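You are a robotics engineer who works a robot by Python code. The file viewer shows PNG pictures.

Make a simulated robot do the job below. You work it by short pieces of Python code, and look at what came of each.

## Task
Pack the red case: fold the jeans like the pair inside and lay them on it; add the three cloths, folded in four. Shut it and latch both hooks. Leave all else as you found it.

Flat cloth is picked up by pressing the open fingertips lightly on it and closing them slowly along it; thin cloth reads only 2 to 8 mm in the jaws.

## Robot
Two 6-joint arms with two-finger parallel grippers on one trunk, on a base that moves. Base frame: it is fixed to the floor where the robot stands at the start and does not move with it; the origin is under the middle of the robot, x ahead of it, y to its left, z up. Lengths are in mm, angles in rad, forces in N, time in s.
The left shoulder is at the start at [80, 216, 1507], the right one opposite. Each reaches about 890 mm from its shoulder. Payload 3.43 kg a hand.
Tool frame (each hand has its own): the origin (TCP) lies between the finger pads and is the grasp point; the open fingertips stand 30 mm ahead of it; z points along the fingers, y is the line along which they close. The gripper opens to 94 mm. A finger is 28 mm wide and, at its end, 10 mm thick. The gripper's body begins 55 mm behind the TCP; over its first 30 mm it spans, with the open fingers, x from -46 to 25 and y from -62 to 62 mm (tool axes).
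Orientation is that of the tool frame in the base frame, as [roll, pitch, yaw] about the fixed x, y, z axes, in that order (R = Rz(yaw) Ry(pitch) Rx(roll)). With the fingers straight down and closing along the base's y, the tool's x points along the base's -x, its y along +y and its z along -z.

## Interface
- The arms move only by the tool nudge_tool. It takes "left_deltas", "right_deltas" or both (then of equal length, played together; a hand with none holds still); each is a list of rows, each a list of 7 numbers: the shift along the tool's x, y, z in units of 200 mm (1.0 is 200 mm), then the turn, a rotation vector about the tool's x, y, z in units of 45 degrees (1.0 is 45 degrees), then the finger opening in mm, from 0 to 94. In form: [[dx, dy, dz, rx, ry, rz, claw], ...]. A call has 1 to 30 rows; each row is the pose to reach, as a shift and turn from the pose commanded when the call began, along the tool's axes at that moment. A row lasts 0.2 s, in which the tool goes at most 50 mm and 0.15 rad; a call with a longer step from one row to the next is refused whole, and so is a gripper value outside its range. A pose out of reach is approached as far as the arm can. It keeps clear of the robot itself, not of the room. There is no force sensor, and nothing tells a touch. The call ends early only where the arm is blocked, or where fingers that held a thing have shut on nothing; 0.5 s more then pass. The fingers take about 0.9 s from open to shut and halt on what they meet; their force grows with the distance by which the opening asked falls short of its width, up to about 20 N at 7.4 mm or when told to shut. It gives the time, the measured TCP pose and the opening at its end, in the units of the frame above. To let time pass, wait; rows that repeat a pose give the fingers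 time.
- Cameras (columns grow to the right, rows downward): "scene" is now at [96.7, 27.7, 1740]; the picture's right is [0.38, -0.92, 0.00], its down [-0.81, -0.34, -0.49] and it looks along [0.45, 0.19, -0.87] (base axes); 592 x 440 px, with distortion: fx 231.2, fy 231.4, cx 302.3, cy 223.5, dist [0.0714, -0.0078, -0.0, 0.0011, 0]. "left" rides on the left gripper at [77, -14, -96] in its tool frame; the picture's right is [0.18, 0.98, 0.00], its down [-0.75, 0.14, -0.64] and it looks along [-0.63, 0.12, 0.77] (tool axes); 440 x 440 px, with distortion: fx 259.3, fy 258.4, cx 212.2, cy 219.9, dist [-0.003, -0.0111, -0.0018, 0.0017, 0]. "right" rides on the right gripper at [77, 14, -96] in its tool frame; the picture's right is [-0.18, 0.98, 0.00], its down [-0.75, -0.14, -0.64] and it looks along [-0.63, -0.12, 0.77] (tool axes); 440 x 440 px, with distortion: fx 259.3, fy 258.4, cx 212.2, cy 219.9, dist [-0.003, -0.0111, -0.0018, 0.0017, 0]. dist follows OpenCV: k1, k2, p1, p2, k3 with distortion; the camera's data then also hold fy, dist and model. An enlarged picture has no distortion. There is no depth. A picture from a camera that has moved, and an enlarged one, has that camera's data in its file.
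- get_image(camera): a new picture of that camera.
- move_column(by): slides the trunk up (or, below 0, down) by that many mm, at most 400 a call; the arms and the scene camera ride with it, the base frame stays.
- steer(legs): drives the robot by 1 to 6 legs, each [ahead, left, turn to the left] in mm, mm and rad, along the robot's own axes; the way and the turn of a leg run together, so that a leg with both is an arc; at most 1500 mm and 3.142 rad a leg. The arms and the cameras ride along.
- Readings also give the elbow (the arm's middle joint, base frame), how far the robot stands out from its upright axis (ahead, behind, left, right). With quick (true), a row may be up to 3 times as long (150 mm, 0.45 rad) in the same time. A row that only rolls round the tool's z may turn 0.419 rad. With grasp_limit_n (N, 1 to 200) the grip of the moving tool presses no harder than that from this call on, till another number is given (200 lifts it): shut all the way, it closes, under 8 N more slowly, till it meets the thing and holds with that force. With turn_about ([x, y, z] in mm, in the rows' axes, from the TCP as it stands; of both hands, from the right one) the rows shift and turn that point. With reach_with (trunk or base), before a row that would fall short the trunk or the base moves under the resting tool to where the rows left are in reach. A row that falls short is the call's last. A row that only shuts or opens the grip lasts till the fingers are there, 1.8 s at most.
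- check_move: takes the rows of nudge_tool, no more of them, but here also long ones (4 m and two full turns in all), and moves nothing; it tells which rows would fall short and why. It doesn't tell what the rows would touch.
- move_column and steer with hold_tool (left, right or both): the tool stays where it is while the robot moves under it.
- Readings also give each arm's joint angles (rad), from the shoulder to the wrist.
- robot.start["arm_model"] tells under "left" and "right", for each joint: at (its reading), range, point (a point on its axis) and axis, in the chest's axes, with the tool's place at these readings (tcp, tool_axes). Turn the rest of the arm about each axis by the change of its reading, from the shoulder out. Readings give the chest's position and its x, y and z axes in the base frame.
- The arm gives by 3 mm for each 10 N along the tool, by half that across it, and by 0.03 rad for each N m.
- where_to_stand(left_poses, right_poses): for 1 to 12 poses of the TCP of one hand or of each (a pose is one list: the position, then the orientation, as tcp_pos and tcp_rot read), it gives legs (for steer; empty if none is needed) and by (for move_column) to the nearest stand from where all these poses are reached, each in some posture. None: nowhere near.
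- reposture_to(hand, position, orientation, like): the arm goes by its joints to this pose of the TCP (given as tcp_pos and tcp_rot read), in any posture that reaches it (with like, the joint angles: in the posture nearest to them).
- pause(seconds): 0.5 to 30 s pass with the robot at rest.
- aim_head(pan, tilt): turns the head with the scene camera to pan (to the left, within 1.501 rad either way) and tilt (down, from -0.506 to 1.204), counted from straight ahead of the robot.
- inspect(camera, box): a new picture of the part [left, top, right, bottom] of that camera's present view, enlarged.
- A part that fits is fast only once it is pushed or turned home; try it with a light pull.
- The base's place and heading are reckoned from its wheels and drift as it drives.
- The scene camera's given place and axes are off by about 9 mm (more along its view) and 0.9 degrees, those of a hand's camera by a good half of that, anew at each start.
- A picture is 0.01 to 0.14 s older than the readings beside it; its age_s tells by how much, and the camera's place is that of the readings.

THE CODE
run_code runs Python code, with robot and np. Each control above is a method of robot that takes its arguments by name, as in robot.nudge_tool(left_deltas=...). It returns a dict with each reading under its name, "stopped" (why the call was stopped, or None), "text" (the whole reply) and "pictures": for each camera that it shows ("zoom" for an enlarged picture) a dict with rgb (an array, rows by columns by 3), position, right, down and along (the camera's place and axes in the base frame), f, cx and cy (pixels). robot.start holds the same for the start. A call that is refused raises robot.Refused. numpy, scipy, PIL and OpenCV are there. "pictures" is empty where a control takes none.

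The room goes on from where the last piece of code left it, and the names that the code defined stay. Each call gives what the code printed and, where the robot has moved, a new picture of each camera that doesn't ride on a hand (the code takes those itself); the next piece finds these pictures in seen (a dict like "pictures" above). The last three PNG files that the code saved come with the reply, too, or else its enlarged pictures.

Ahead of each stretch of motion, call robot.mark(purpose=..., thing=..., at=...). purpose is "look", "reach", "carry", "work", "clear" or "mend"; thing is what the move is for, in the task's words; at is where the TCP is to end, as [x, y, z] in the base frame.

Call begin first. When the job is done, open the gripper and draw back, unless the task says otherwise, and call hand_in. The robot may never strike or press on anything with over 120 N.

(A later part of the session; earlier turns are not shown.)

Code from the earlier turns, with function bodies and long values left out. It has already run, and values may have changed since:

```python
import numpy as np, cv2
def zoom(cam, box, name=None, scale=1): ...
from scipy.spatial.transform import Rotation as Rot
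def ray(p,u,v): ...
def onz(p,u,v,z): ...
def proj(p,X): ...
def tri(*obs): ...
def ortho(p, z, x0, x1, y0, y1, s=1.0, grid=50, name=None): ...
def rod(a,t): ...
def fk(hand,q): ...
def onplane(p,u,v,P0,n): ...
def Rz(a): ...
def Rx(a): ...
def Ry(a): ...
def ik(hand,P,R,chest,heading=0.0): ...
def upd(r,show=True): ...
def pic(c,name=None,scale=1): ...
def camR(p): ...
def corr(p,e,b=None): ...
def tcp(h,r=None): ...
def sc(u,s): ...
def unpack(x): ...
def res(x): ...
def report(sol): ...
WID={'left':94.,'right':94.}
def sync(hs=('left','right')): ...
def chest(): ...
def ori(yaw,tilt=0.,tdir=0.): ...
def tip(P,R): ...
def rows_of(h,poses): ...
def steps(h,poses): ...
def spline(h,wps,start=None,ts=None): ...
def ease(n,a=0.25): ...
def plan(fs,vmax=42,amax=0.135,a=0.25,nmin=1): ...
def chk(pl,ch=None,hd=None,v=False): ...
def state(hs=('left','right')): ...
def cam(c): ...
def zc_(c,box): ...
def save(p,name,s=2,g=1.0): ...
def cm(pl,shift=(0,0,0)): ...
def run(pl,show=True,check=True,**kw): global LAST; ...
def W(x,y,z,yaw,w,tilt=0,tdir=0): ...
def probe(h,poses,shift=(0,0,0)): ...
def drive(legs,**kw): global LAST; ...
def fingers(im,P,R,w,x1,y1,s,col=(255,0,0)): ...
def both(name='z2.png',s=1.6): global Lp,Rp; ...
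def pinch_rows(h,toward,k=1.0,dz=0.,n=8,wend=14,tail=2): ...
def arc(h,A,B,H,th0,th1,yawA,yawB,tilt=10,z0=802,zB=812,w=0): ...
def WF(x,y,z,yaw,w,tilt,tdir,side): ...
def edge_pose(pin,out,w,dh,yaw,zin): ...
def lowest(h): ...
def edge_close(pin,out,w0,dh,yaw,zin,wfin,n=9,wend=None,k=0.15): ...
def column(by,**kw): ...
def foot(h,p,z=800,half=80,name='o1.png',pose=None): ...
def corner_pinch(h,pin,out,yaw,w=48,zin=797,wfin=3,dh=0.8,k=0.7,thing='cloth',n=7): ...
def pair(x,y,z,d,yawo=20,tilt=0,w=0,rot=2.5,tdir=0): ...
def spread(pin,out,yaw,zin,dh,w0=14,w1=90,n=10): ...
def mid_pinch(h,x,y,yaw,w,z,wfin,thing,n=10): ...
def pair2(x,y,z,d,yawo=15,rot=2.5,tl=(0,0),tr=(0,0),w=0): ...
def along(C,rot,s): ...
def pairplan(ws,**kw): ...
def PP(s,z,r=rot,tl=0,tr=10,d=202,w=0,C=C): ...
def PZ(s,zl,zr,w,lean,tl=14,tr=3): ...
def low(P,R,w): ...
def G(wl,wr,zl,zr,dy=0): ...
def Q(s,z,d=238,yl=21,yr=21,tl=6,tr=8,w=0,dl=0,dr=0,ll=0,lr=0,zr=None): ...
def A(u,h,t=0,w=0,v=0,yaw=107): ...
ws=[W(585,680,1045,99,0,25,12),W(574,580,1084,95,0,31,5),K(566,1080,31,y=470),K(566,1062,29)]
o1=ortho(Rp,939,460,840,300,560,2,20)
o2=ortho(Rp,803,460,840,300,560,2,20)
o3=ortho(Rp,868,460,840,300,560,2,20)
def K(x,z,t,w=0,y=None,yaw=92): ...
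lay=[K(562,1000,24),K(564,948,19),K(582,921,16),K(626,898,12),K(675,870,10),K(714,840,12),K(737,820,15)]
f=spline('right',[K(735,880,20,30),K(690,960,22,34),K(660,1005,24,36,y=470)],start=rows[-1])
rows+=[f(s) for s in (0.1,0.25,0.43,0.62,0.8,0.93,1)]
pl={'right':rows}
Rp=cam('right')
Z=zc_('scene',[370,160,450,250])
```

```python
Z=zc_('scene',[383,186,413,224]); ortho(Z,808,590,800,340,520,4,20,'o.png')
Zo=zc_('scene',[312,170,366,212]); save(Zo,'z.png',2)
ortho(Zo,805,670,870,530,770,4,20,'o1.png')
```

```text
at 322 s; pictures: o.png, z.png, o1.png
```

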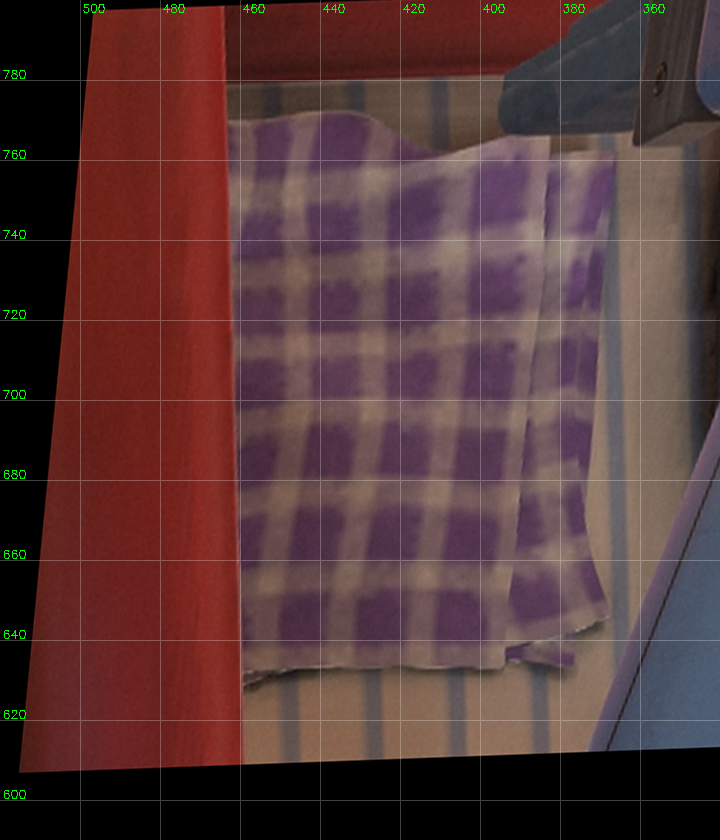

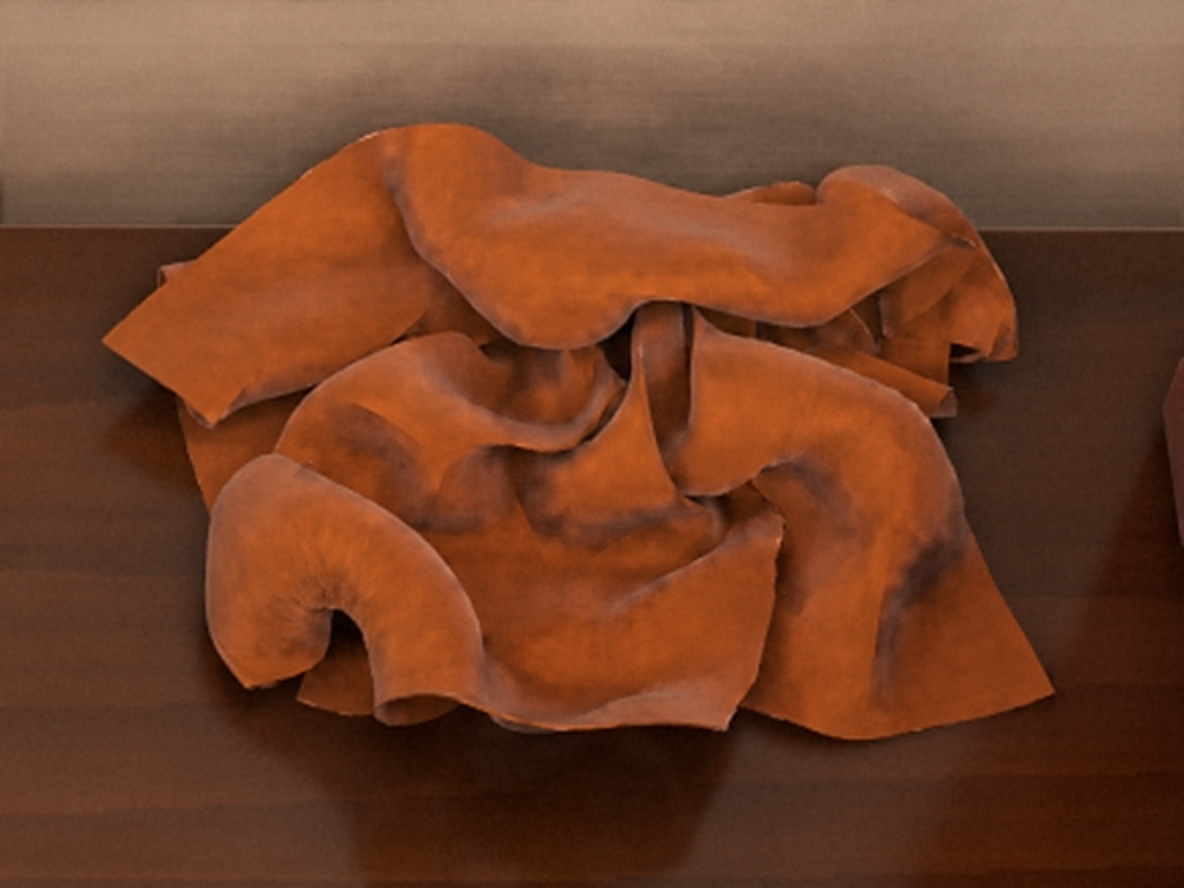

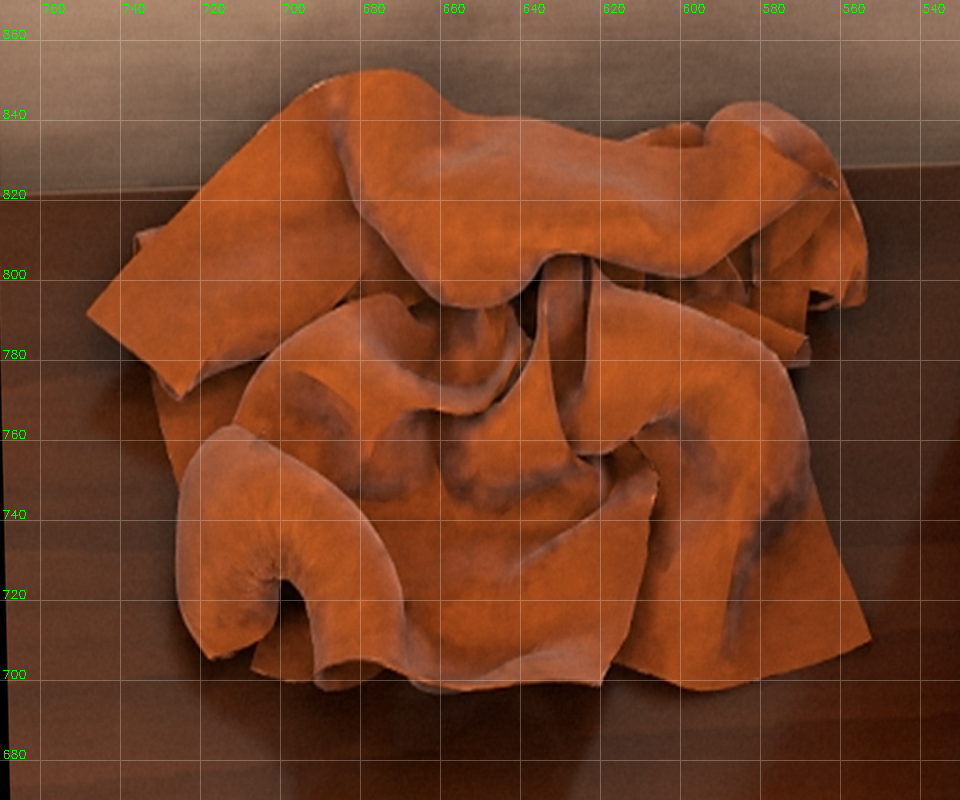

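```python
def WL(x,y,z,yaw,w,fx=0,fy=0):
    t=np.hypot(fx,fy); return W(x,y,z,yaw,w,t,np.degrees(np.arctan2(fy,fx)))
robot.mark(purpose='reach',thing='orange cloth',at=[712,578,830])
ws=[WL(660,530,1005,35,36,22,0),WL(680,590,975,-30,36,18,-4),WL(700,596,915,-70,36,12,-9),WL(706,588,875,-86,36,8,-10)]
pl=plan({'right':spline('right',ws)},vmax=34,amax=0.145); chk(pl); run(pl)
column(-40,hold_tool='right'); sync(['left'])
Rp=cam('right'); save(Rp,'z3.png',1.8)
foot('right',zc_('right',[90,60,330,300]),801,80,'o1.png');
```

```text
right n 26 min margin 0.31 at 7 max dq 0.17 min elbow z 1099 q end [-0.09, 0.55, 0.0, 1.01, -0.19, -1.44, 1.64]
right tcp [701.8 593.4 905.2] err [-0.   0.2  0.9] rot err 0.002 w 36.5 t 327.4
t 328.5 stopped: None
  left [397.7, 806.5, 884.0] [3.135, 0.243, 1.955] w 35.3 q [-0.548, -0.173, 0.0, 2.018, 0.145, -1.649, -0.649]
  right [702.0, 593.5, 905.9] [3.012, 0.181, 1.63] w 36.5 q [-0.087, 0.536, 0.0, 1.159, -0.188, -1.574, 1.611]
  base [55.7, 781.0, 0.037] chest [53.3, 775.3, 1396.1]
at 328 s; pictures: scene, z3.png, o1.png
```

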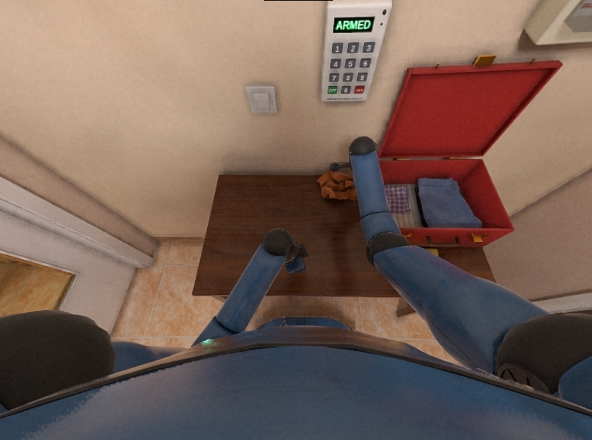

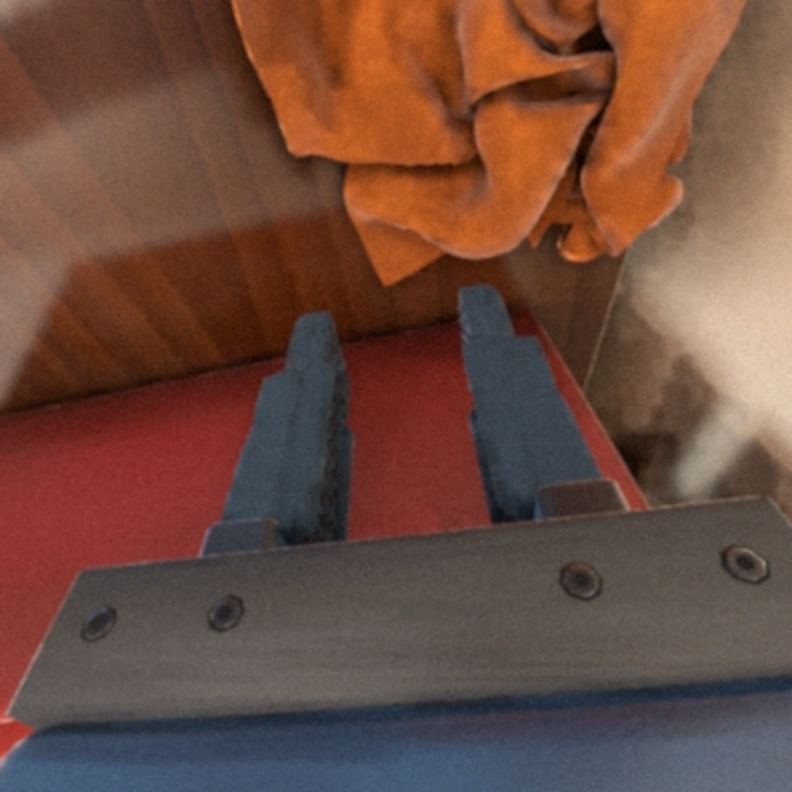

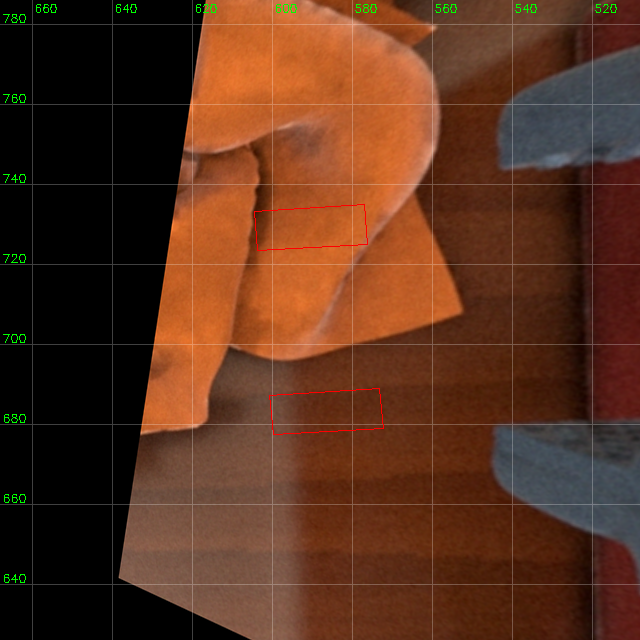

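```python
def epose(pin,out,w,dh,yaw,zin,lean=0,ldir=0):
    t=np.degrees(np.arcsin(dh/(w+10))); o=np.array([np.cos(np.radians(out)),np.sin(np.radians(out)),0])
    a=np.radians(ldir); R=Rot.from_rotvec(np.array([np.sin(a),-np.cos(a),0])*np.radians(lean)).as_matrix()@ori(yaw,t,out+180)
    yy=R[:,1]*np.sign(R[:,1]@-o)
    return (np.array([pin[0],pin[1],zin+14*np.sin(np.radians(abs(lean)))])-yy*w/2-30*R[:,2],R,w)
def eclose(pin,out,w0,dh,yaw,zin,wfin=3,n=6,wend=14,k=0.5,lean=0,ldir=0):
    o=np.array([np.cos(np.radians(out)),np.sin(np.radians(out))]); rows=[]
    for i in range(1,n+1):
        w=w0+(wend-w0)*i/n; rows.append(epose(np.array(pin)+o*k*(w0-w)/2,out,w,dh,yaw,zin,lean,ldir))
    P,R,_=rows[-1]; P=P-np.array([*o,0])*(wend-wfin)/2*(1-k)
    return rows+[(P,R,0.),(P,R,0.)]
def pinch(h,pin,out,yaw,w=34,zin=797.3,dh=1.2,k=0.5,lean=0,ldir=0,thing='cloth',n=5,pre=[],go=True,wend=14,wfin=3):
    a=plan({h:spline(h,pre+[epose(pin,out,w,dh,yaw,zin+18,lean,ldir),epose(pin,out,w,dh,yaw,zin,lean,ldir)])},vmax=18)
    a[h]+=eclose(pin,out,w,dh,yaw,zin,wfin,n,wend,k,lean,ldir)
    chk(a)
    if go:
        robot.mark(purpose='reach',thing=thing,at=list(a[h][-1][0])); run(a); print(lowest(h))
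    return a
a=pinch('right',(724,570),193,-77,w=33,lean=14,ldir=-77,go=False)
for P,R,w in a['right'][::3]:
    pts=[P+R@np.array(q) for q in [(-55,22,-55),(-55,-22,-55),(-55,22,-110),(-55,-22,-110),(-25,62,-55),(-25,-62,-55)]]
    print(np.round(min(p[1] for p in pts)),[round(p[1]) for p in pts],low(P,R,w))
```

```text
right n 13 min margin 0.45 at 0 max dq 0.1 min elbow z 1105 q end [-0.07, 0.66, 0.0, 0.7, -0.25, -1.28, 1.5]
543.0 [547, 543, 557, 553, 581, 568] [np.float64(863.7), np.float64(869.0)]
529.0 [538, 529, 550, 541, 575, 548] [np.float64(819.7), np.float64(821.3)]
529.0 [539, 529, 552, 541, 577, 548] [np.float64(796.1), np.float64(797.3)]
529.0 [539, 529, 552, 541, 577, 548] [np.float64(796.1), np.float64(797.3)]
530.0 [540, 530, 552, 542, 578, 549] [np.float64(796.5), np.float64(797.0)]
at 328 s; pictures: none, as the robot has not moved
```

```python
a=pinch('right',(724,570.5),193,-77,w=33,lean=14,ldir=-77,thing='orange cloth')
save(zc_('right',[140,100,300,260]),'z3.png',1.4)
robot.mark(purpose='work',thing='orange cloth',at=[640,760,1180])
pl=plan({'right':spline('right',[WL(714,574,822,-77,0,6,-14),WL(706,600,880,-80,0,12,-10),WL(690,640,940,-85,0,18,-4)])},vmax=26); chk(pl); run(pl)
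both(); save(zc_('scene',[300,150,380,230]),'z.png',1.5)
```

```text
right n 13 min margin 0.45 at 0 max dq 0.1 min elbow z 1105 q end [-0.07, 0.66, 0.0, 0.69, -0.25, -1.28, 1.51]
right tcp [712.4 575.  833.3] err [ 0.2 -0.1  3.9] rot err 0.005 w 4.6 t 331.3
[804.3, 803.6]
right n 8 min margin 0.35 at 7 max dq 0.17 min elbow z 1080 q end [-0.16, 0.41, 0.0, 1.54, -0.13, -1.65, 1.65]
NOTE {'stopped in row 6 (right hand)': 'the held thing left the tool; the commanded pose is now the measured one'}
STOPPED stopped in row 6 (right hand): the held thing left the tool; the commanded pose is now the measured one
right tcp [691.9 620.6 934.6] err [-20.3  45.5 105.2] rot err 0.208 w 0.0 t 332.8
Traceback (most recent call last):
  File "code144", line 5, in <module>
    pl=plan({'right':spline('right',[WL(714,574,822,-77,0,6,-14),WL(706,600,880,-80,0,12,-10),WL(690,640,940,-85,0,18,-4)])},vmax=26); chk(pl); run(pl)
                                                                                                                                                ~~~^^^^
  File "code20", line 22, in run
    raise RuntimeError('stopped')
RuntimeError: stopped
at 333 s; pictures: scene, z3.png
```

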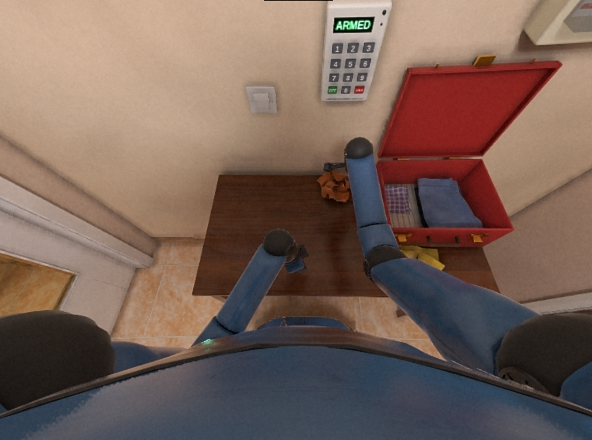

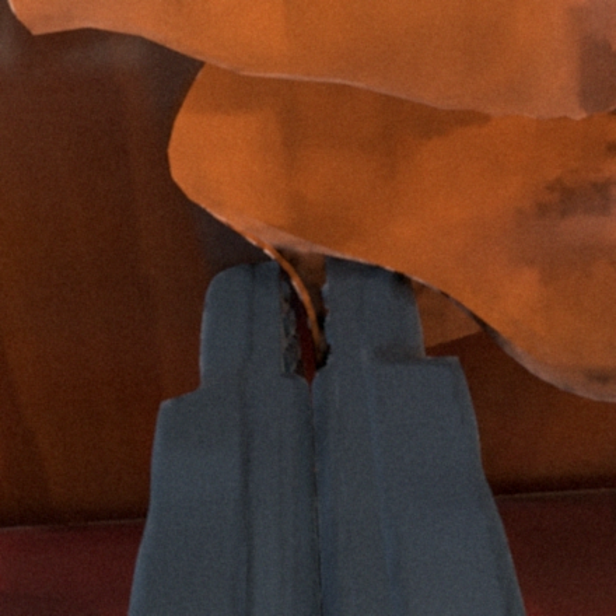

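```python
Rp=cam('right'); save(Rp,'z3.png',1.8)
Zo=zc_('scene',[308,162,368,210]); save(Zo,'z.png',2)
```

```text
at 333 s; pictures: z3.png, z.png
```

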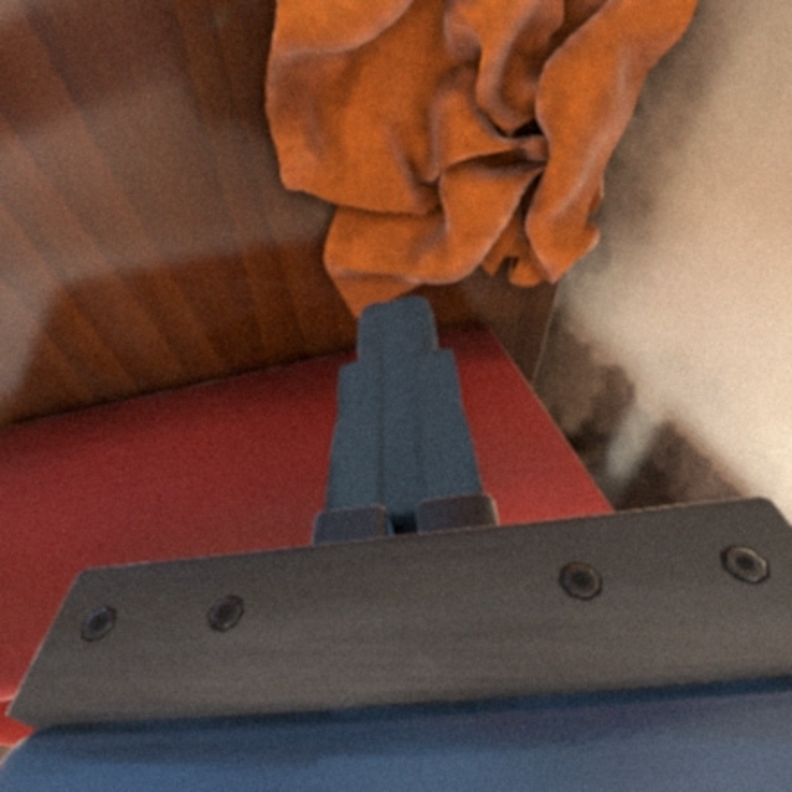

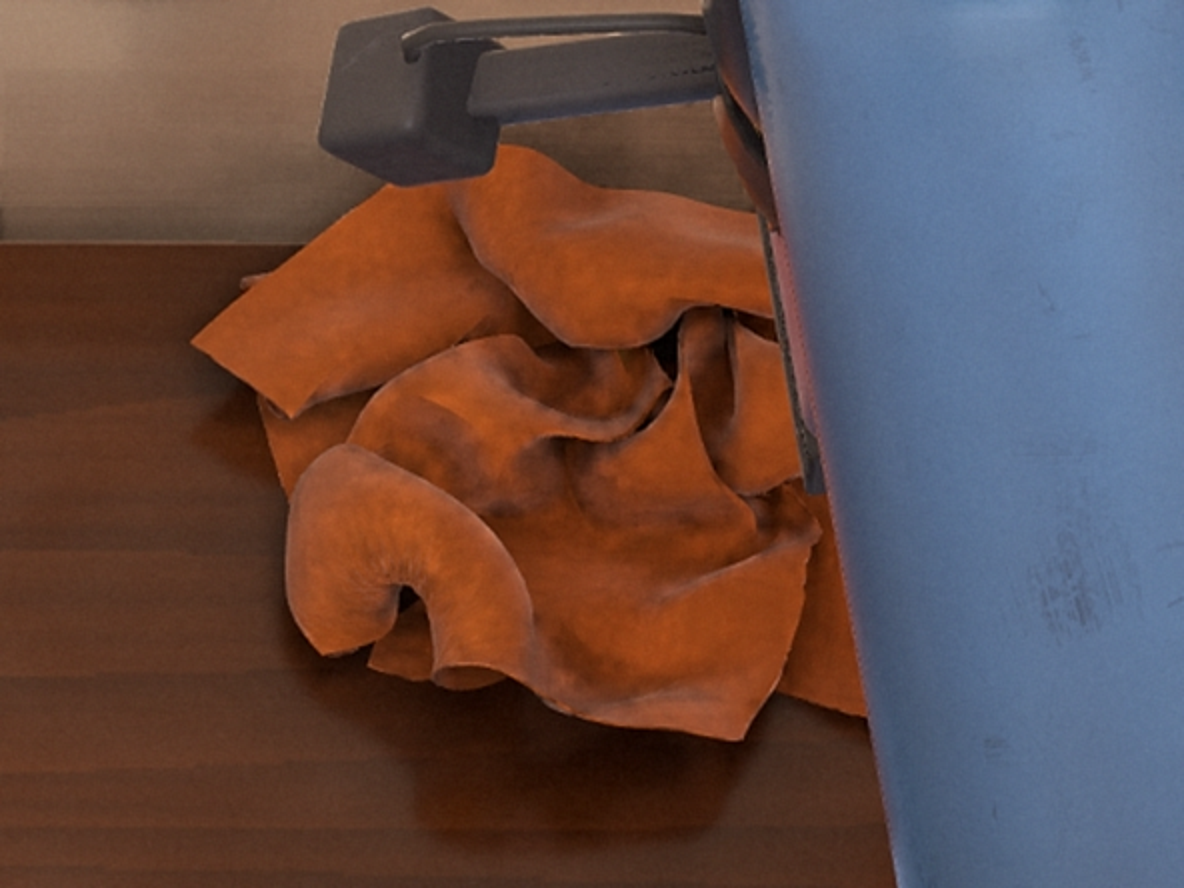

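```python
Lp=cam('left'); save(Lp,'z3.png',1.6)
La=zc_('left',[325,235,425,305]); save(La,'z.png',2)
```

```text
at 333 s; pictures: z3.png, z.png
```

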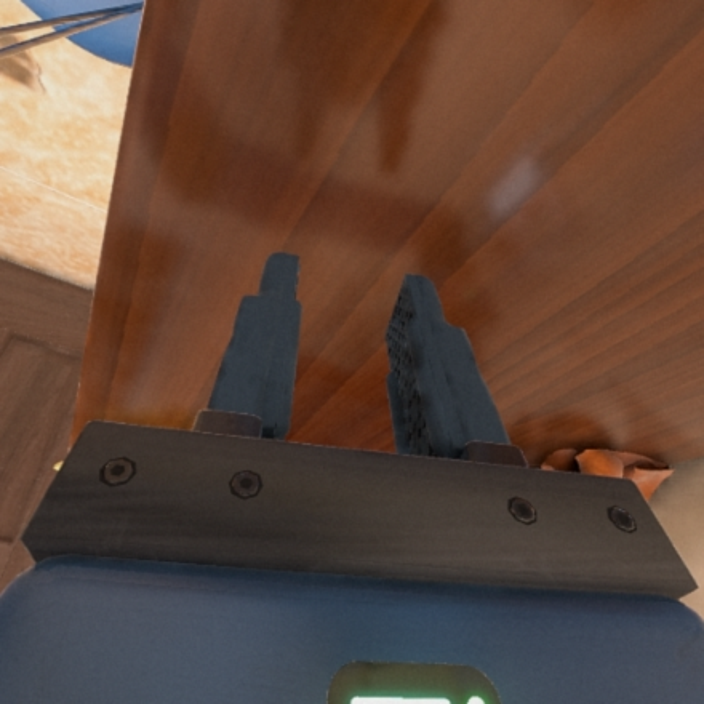

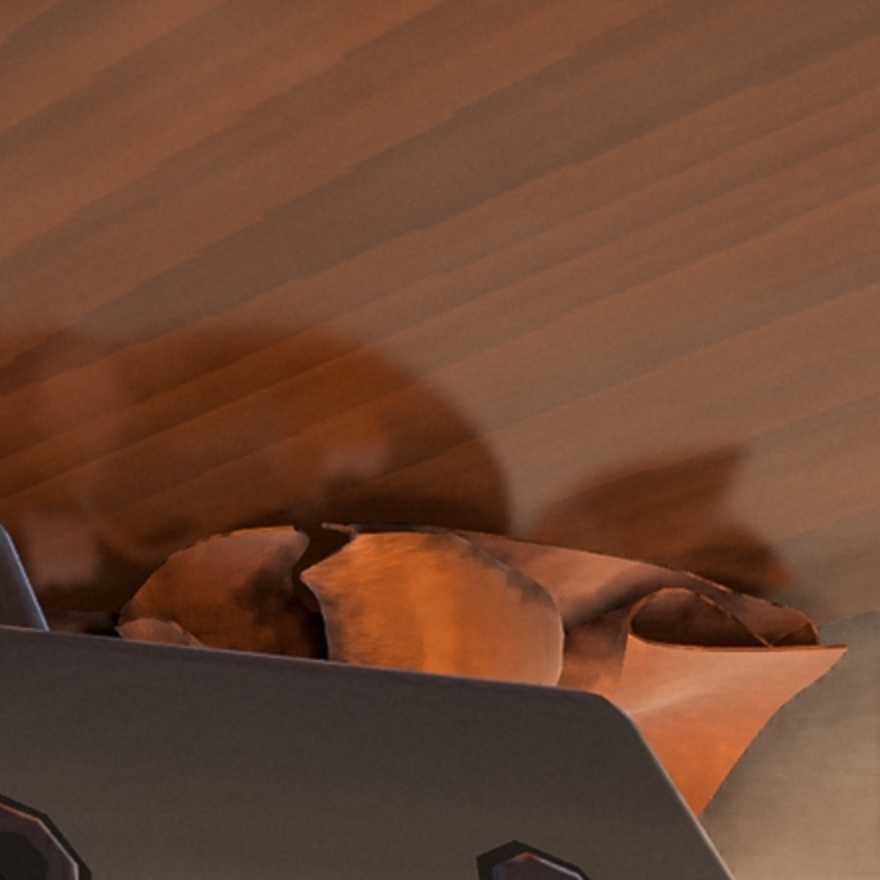

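```python
print('tip',tri((La,846/2,647/2),(Zo,192/2,342/2)))
print('short edge end',tri((La,628/2,638/2),(Zo,292/2,416/2)))
print('NL tip',tri((La,323/2,525/2),(Zo,368/2,666/2)))
print('tube end',tri((La,302/2,578/2),(Zo,323/2,656/2)))
for z in (820,830,840,850):
    P=onz(Zo,320/2,230/2,z); print(z,P.round(),proj(La,P)*2)
```

```text
tip (array([784.7, 748.5, 815.1]), [0.1, 0.1])
short edge end (array([767.7, 724.9, 810.4]), [0.0, 0.0])
NL tip (array([708. , 708.7, 799.9]), [2.4, 2.4])
tube end (array([695.8, 715.5, 815.1]), [3.6, 3.6])
820 [815. 719. 820.] [[759.6 760. ]]
830 [806. 720. 830.] [[764.4 807.6]]
840 [798. 721. 840.] [[769.5 857.7]]
850 [790. 721. 850.] [[774.9 910.5]]
at 333 s; pictures: none, as the robot has not moved
```

```python
robot.mark(purpose='mend',thing='orange cloth',at=[705,580,865])
WID['right']=0.
pl=plan({'right':spline('right',[WL(700,596,870,-78,36,6,-11),WL(703,585,846,-77,38,4,-13)])},vmax=24); chk(pl); run(pl)
Ra=zc_('right',[90,60,330,300]); save(Ra,'z3.png',1.6)
foot('right',Ra,801,80,'o1.png');
```

```text
right n 4 min margin 0.4 at 0 max dq 0.14 min elbow z 1092 q end [-0.1, 0.6, 0.0, 0.95, -0.23, -1.51, 1.49]
right tcp [700.7 592.2 875.1] err [-0.2  0.5 -0.1] rot err 0.006 w 37.6 t 334.1
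at 334 s; pictures: scene, z3.png, o1.png
```

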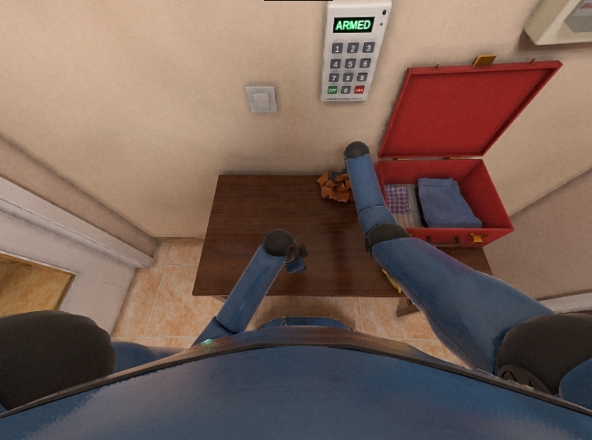

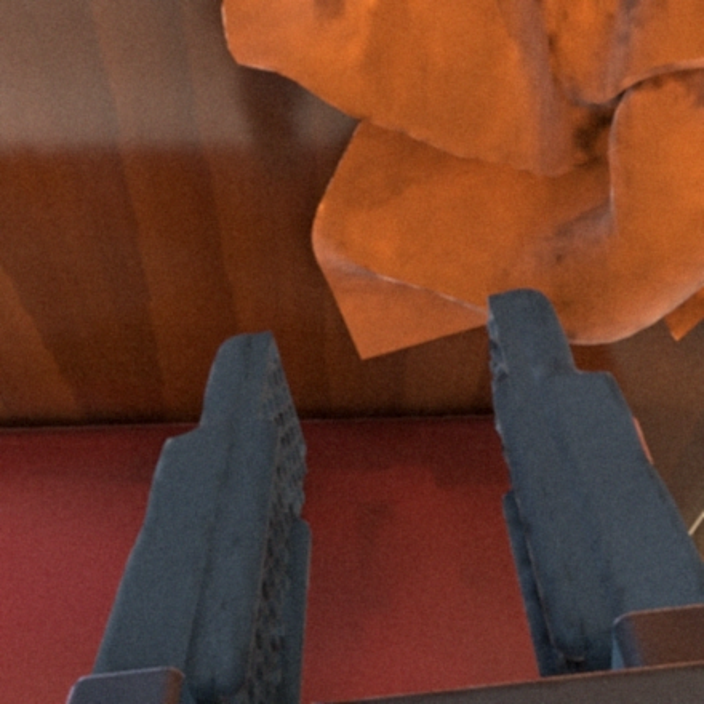

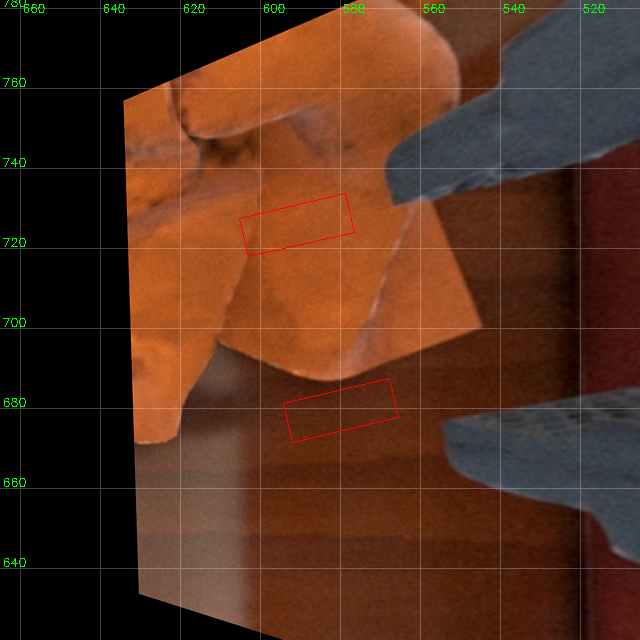

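```python
p0=np.array([720,569.]); d=np.array([-38,42.])
rows=plan({'right':spline('right',[epose(p0,195,38,-1,-75,818,17,-75),epose(p0,195,38,-1,-75,798.3,17,-75)])},vmax=14)['right']
for P,R,w in rows[-1:]:
    pts=[P+R@np.array(q) for q in [(-55,22,-55),(-55,-22,-55),(-55,22,-110),(-55,-22,-110),(-25,62,-55),(-25,-62,-55)]]; print([round(p[1]) for p in pts])
for s,l in ((0.08,17),(0.25,16),(0.47,12),(0.69,7),(0.88,3),(1,0)):
    rows.append(epose(p0+d*s,195,38,-1,-75,798.3,l,-75))
pl={'right':rows}; chk(pl,v=True); run(pl); print(lowest('right'))
Ra=zc_('right',[90,60,330,300]); save(Ra,'z3.png',1.6)
foot('right',Ra,801,60,'o1.png');
```

```text
[543, 532, 559, 548, 581, 550]
right n 11 min margin 0.51 at 0 max dq 0.09 min elbow z 1105 q end [-0.05, 0.54, 0.0, 0.92, -0.0, -1.48, 1.39]
[0.51, 0.54, 0.58, 0.63, 0.66, 0.65, 0.62, 0.59, 0.56, 0.54, 0.52]
right tcp [666.6 606.  831.6] err [ 2.3 -0.2  2.9] rot err 0.012 w 37.6 t 336.7
[801.3, 801.8]
at 337 s; pictures: scene, z3.png, o1.png
```

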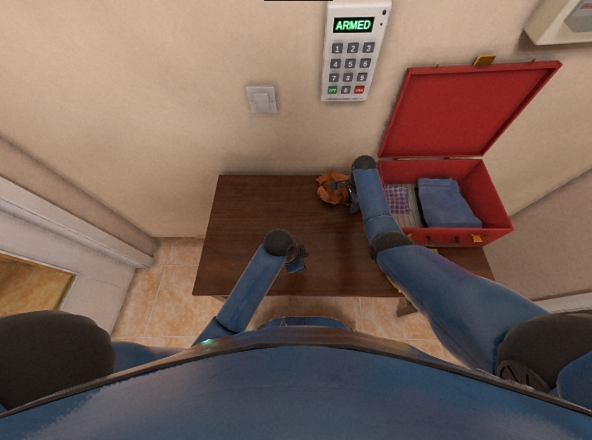

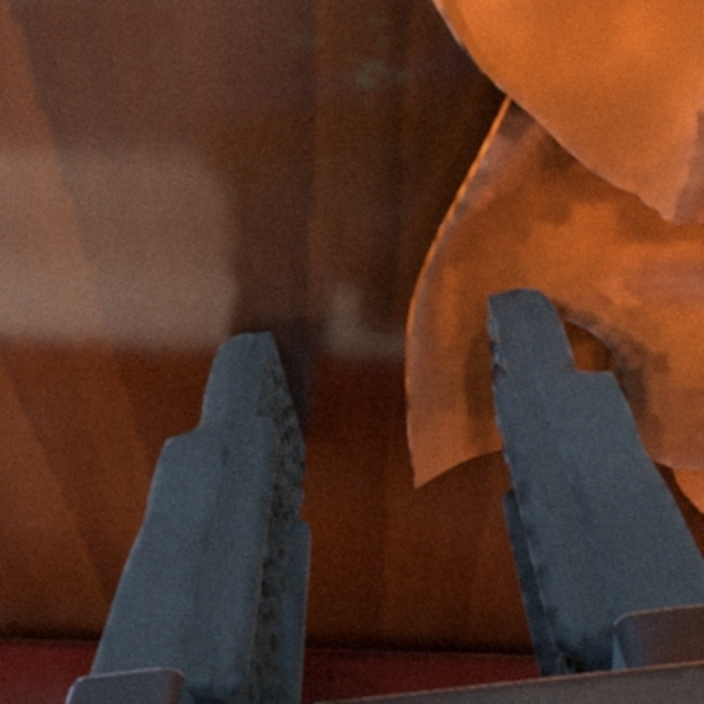

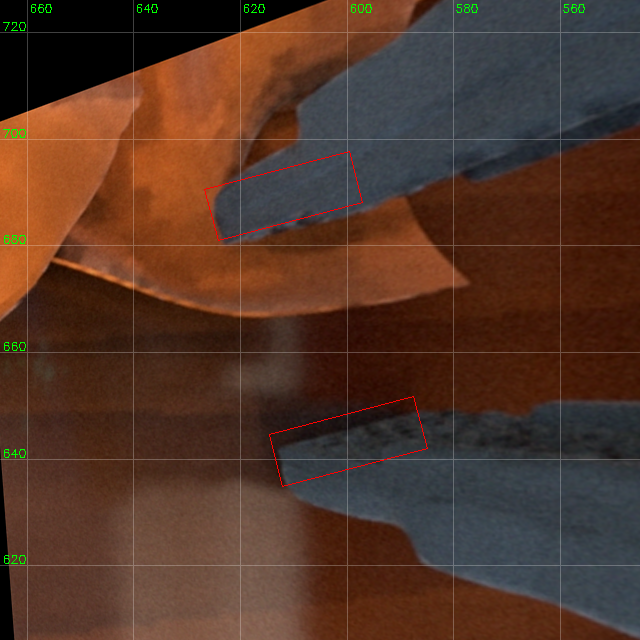

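```python
pin=p0+d
rows=[epose(pin,195,36,2.3,-75,798)]+eclose(pin,195,36,2.3,-75,798,3,5,14,0.3)
robot.mark(purpose='reach',thing='orange cloth',at=list(rows[-1][0]))
run({'right':rows}); print(lowest('right'))
save(zc_('right',[140,100,300,260]),'z3.png',1.4)
robot.mark(purpose='work',thing='orange cloth',at=[640,760,1180])
pl=plan({'right':spline('right',[WL(675,610,822,-76,0,6,0),WL(676,622,880,-80,0,12,0),WL(672,650,945,-85,0,18,0)])},vmax=24); chk(pl); run(pl)
both(); save(zc_('scene',[300,150,380,230]),'z.png',1.5)
```

```text
right tcp [674.2 609.2 830.9] err [1.2 0.6 3.7] rot err 0.003 w 1.9 t 338.9
[801.1, 800.0]
right n 8 min margin 0.32 at 7 max dq 0.12 min elbow z 1071 q end [-0.15, 0.36, 0.0, 1.63, -0.06, -1.69, 1.65]
right tcp [662.5 650.1 973.3] err [-0.2  0.1 -0.2] rot err 0.003 w 1.9 t 340.8
at 341 s; pictures: scene, z3.png, z2.png, z.png
```

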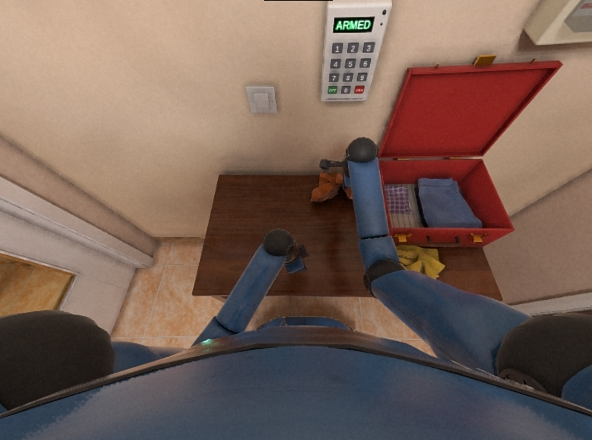

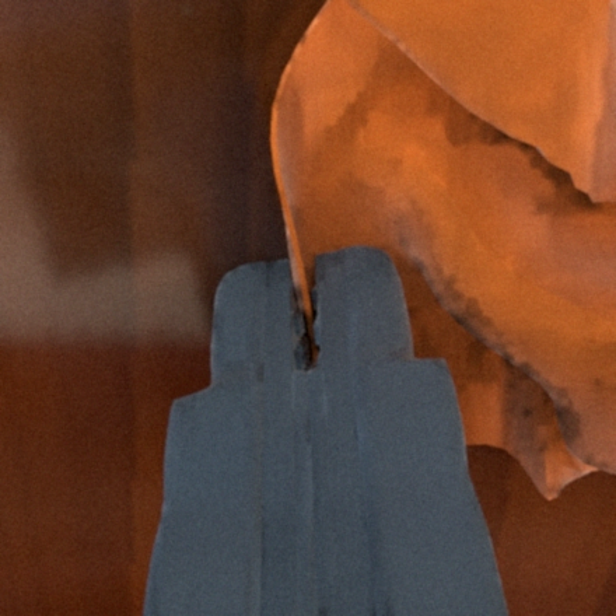

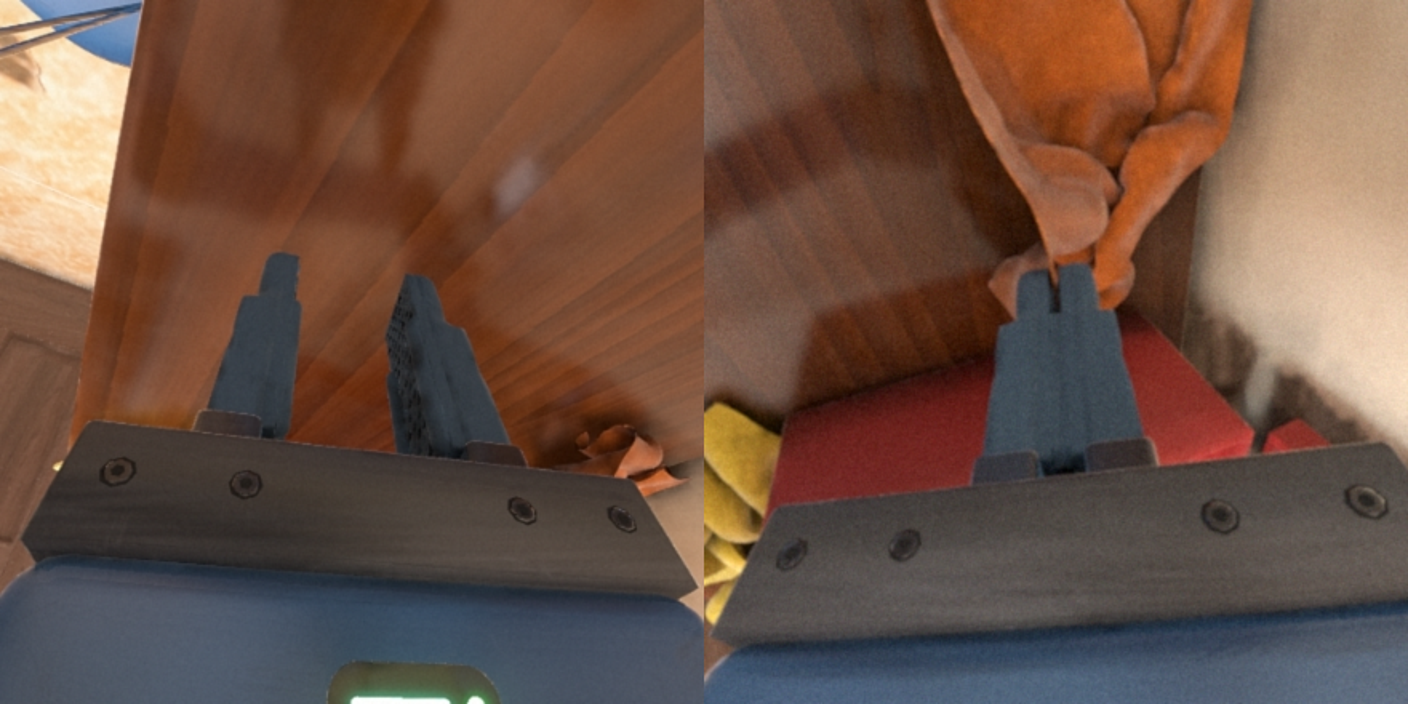

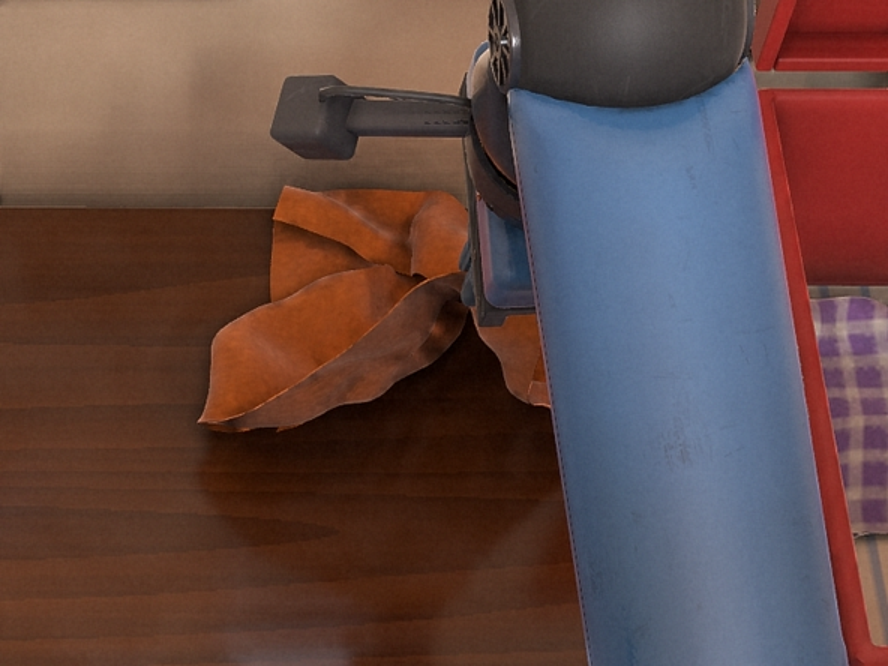

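```python
column(104); sync(['left','right'])
ws=[WL(645,700,1110,-88,0,30,6),WL(620,760,1200,-90,0,46,10)]
pl=plan({'right':spline('right',ws)},vmax=30); chk(pl,v=True); run(pl)
robot.pause(seconds=0.5)
S=cam('scene'); save(S,'s.png',2); both()
```

```text
t 343.2 stopped: None
  left [397.2, 806.7, 987.4] [3.135, 0.241, 1.955] w 35.3 q [-0.548, -0.175, 0.0, 2.018, 0.145, -1.648, -0.649]
  right [663.1, 649.9, 1076.4] [2.831, 0.026, 1.655] w 1.9 q [-0.152, 0.363, 0.0, 1.634, -0.058, -1.689, 1.655]
  base [55.7, 781.0, 0.037] chest [53.3, 775.3, 1500.3]
right n 8 min margin 0.32 at 0 max dq 0.11 min elbow z 1152 q end [-0.44, 0.2, 0.0, 2.2, -0.19, -1.59, 1.96]
[0.32, 0.33, 0.34, 0.36, 0.37, 0.39, 0.39, 0.37]
right tcp [ 597.8  755.7 1221.4] err [-0.7  0.4  1. ] rot err 0.004 w 1.9 t 345.3
at 347 s; pictures: scene, s.png, z2.png
```

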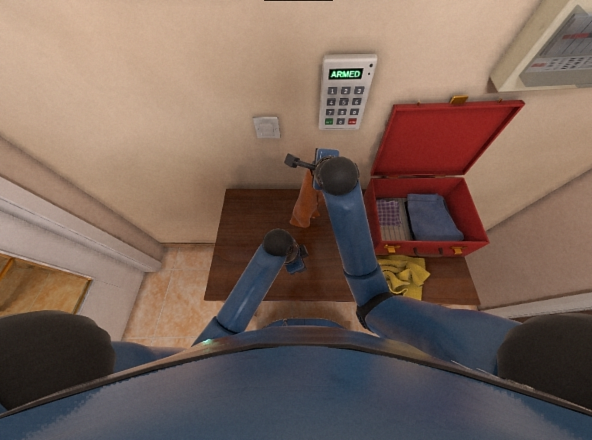

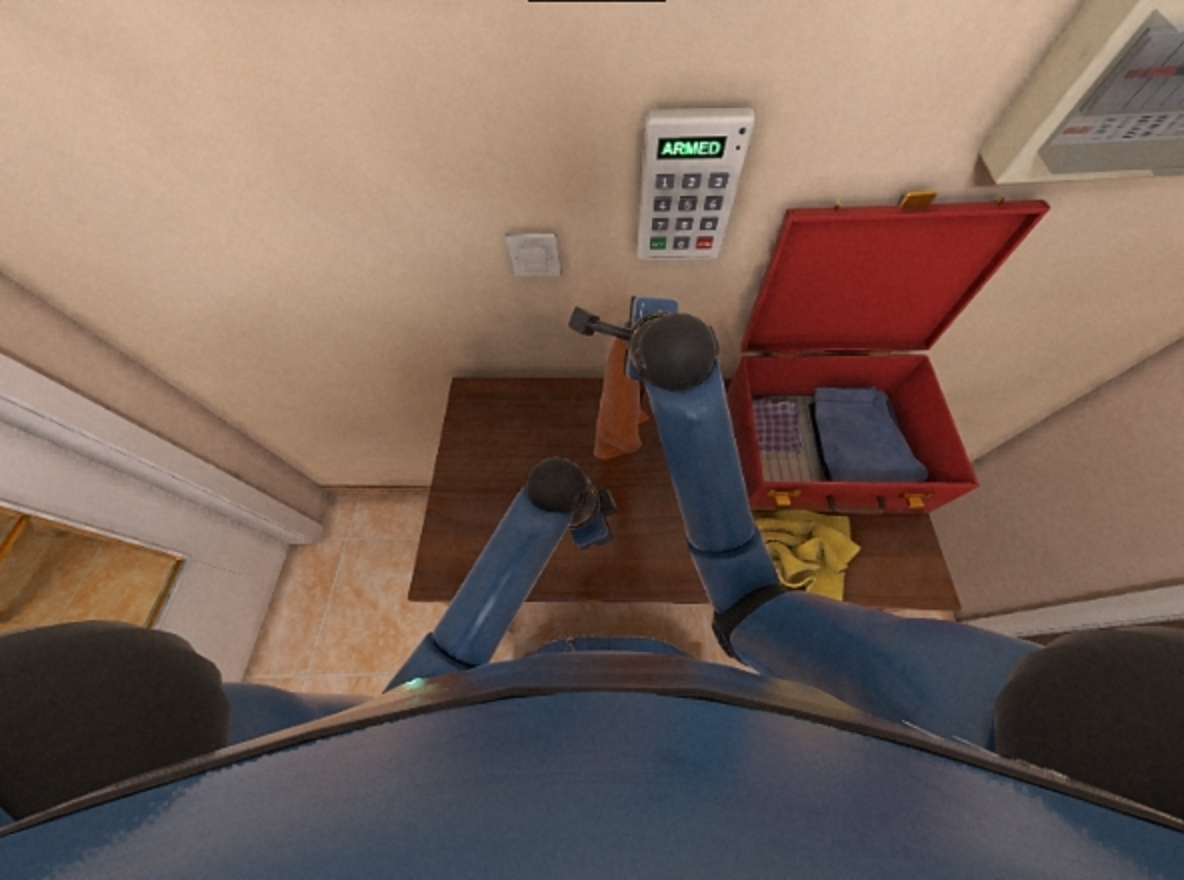

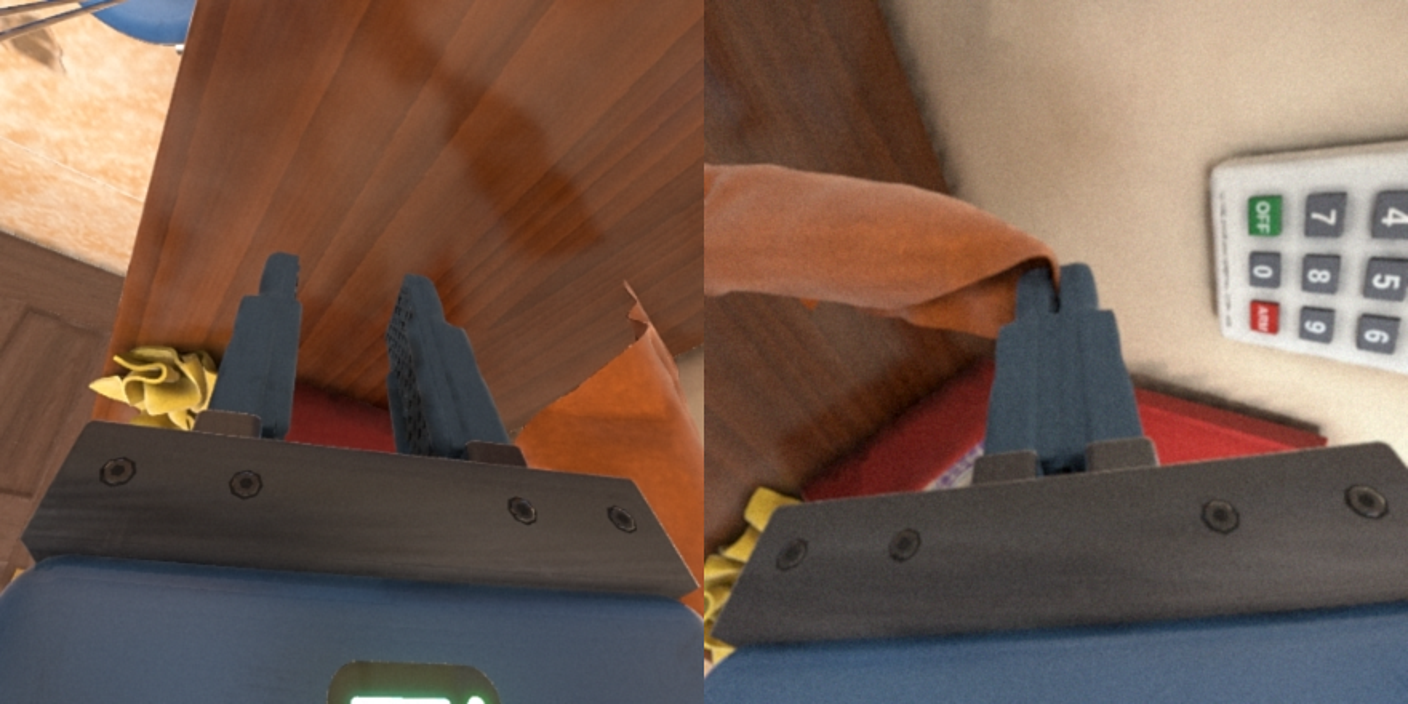

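```python
Z=zc_('scene',[275,160,345,240]); save(Z,'z.png',2)
La=zc_('left',[300,160,440,330]); save(La,'z3.png',1.6)
```

```text
at 351 s; pictures: z.png, z3.png
```

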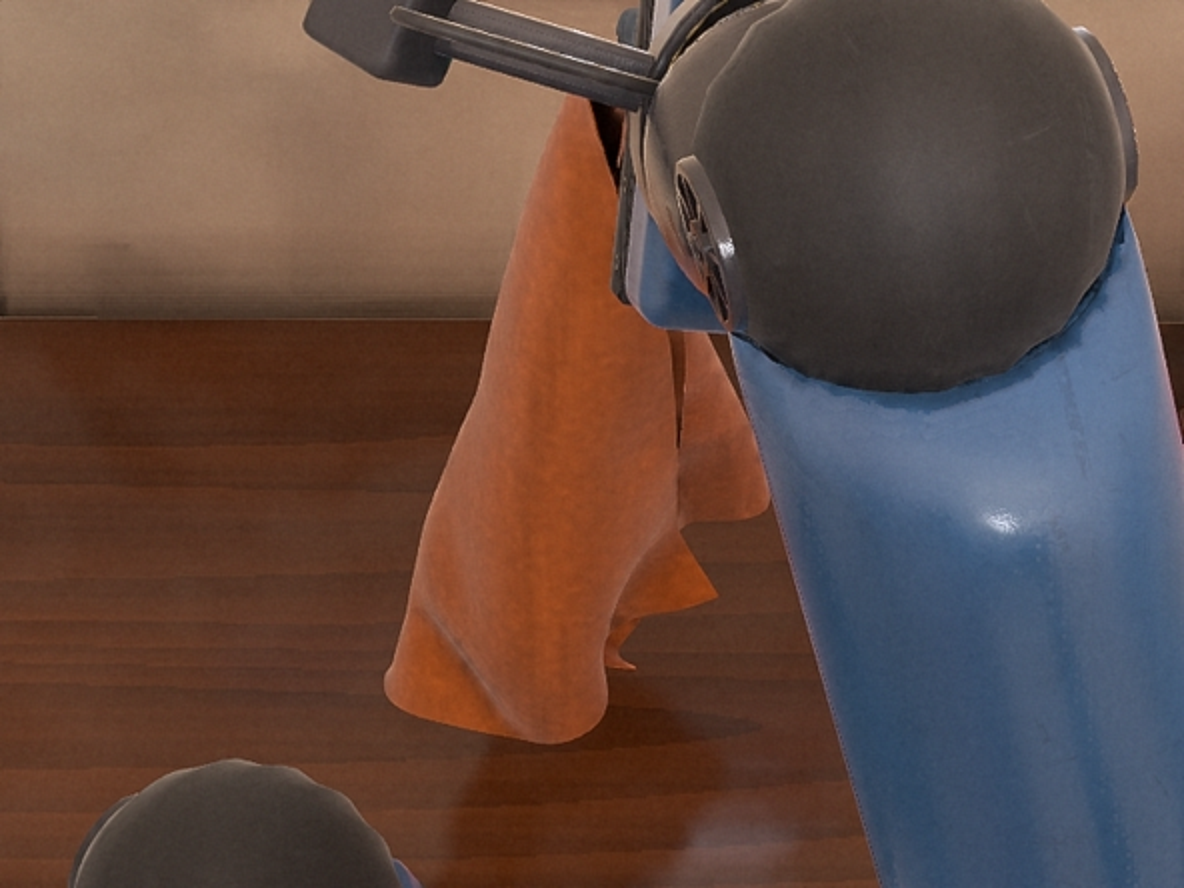

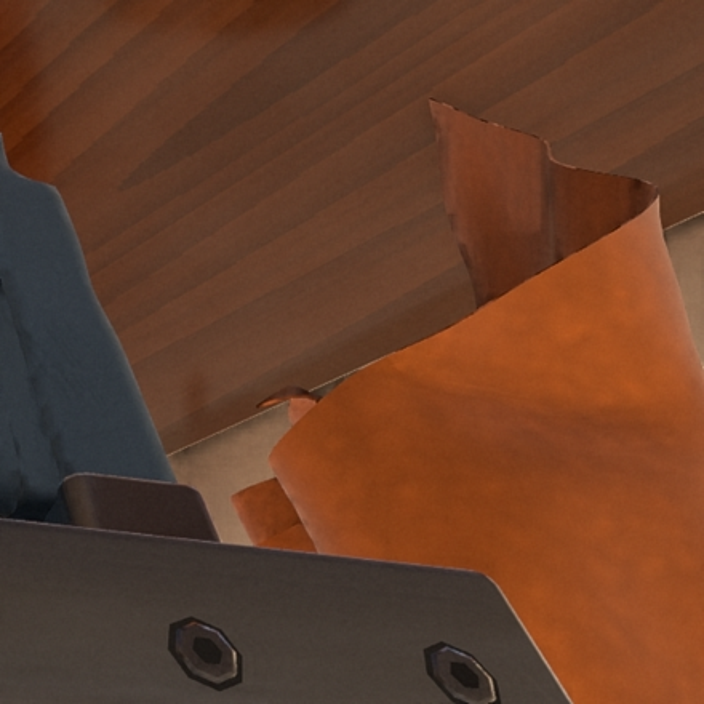

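```python
T=tcp('right'); tipc=T[0]+30*T[1][:,2]; print(tipc)
for nm,a,b in (('bottom',(430,98),(635,668)),('adj',(258,405),(717,597)),('roll',(270,460),(560,742)),('other',(233,495),(768,510))):
    P,e=tri((La,a[0]/1.6,a[1]/1.6),(Z,b[0]/2,b[1]/2)); print(nm,P.round(),e,np.linalg.norm(P-tipc).round())
```

```text
[ 619.2  760.3 1200.9]
bottom [671. 773. 791.] [23.8, 23.8] 413.0
adj [632. 728. 901.] [2.4, 2.4] 302.0
roll [537. 782. 967.] [0.9, 0.9] 249.0
other [655. 706. 918.] [4.3, 4.3] 290.0
at 351 s; pictures: none, as the robot has not moved
```

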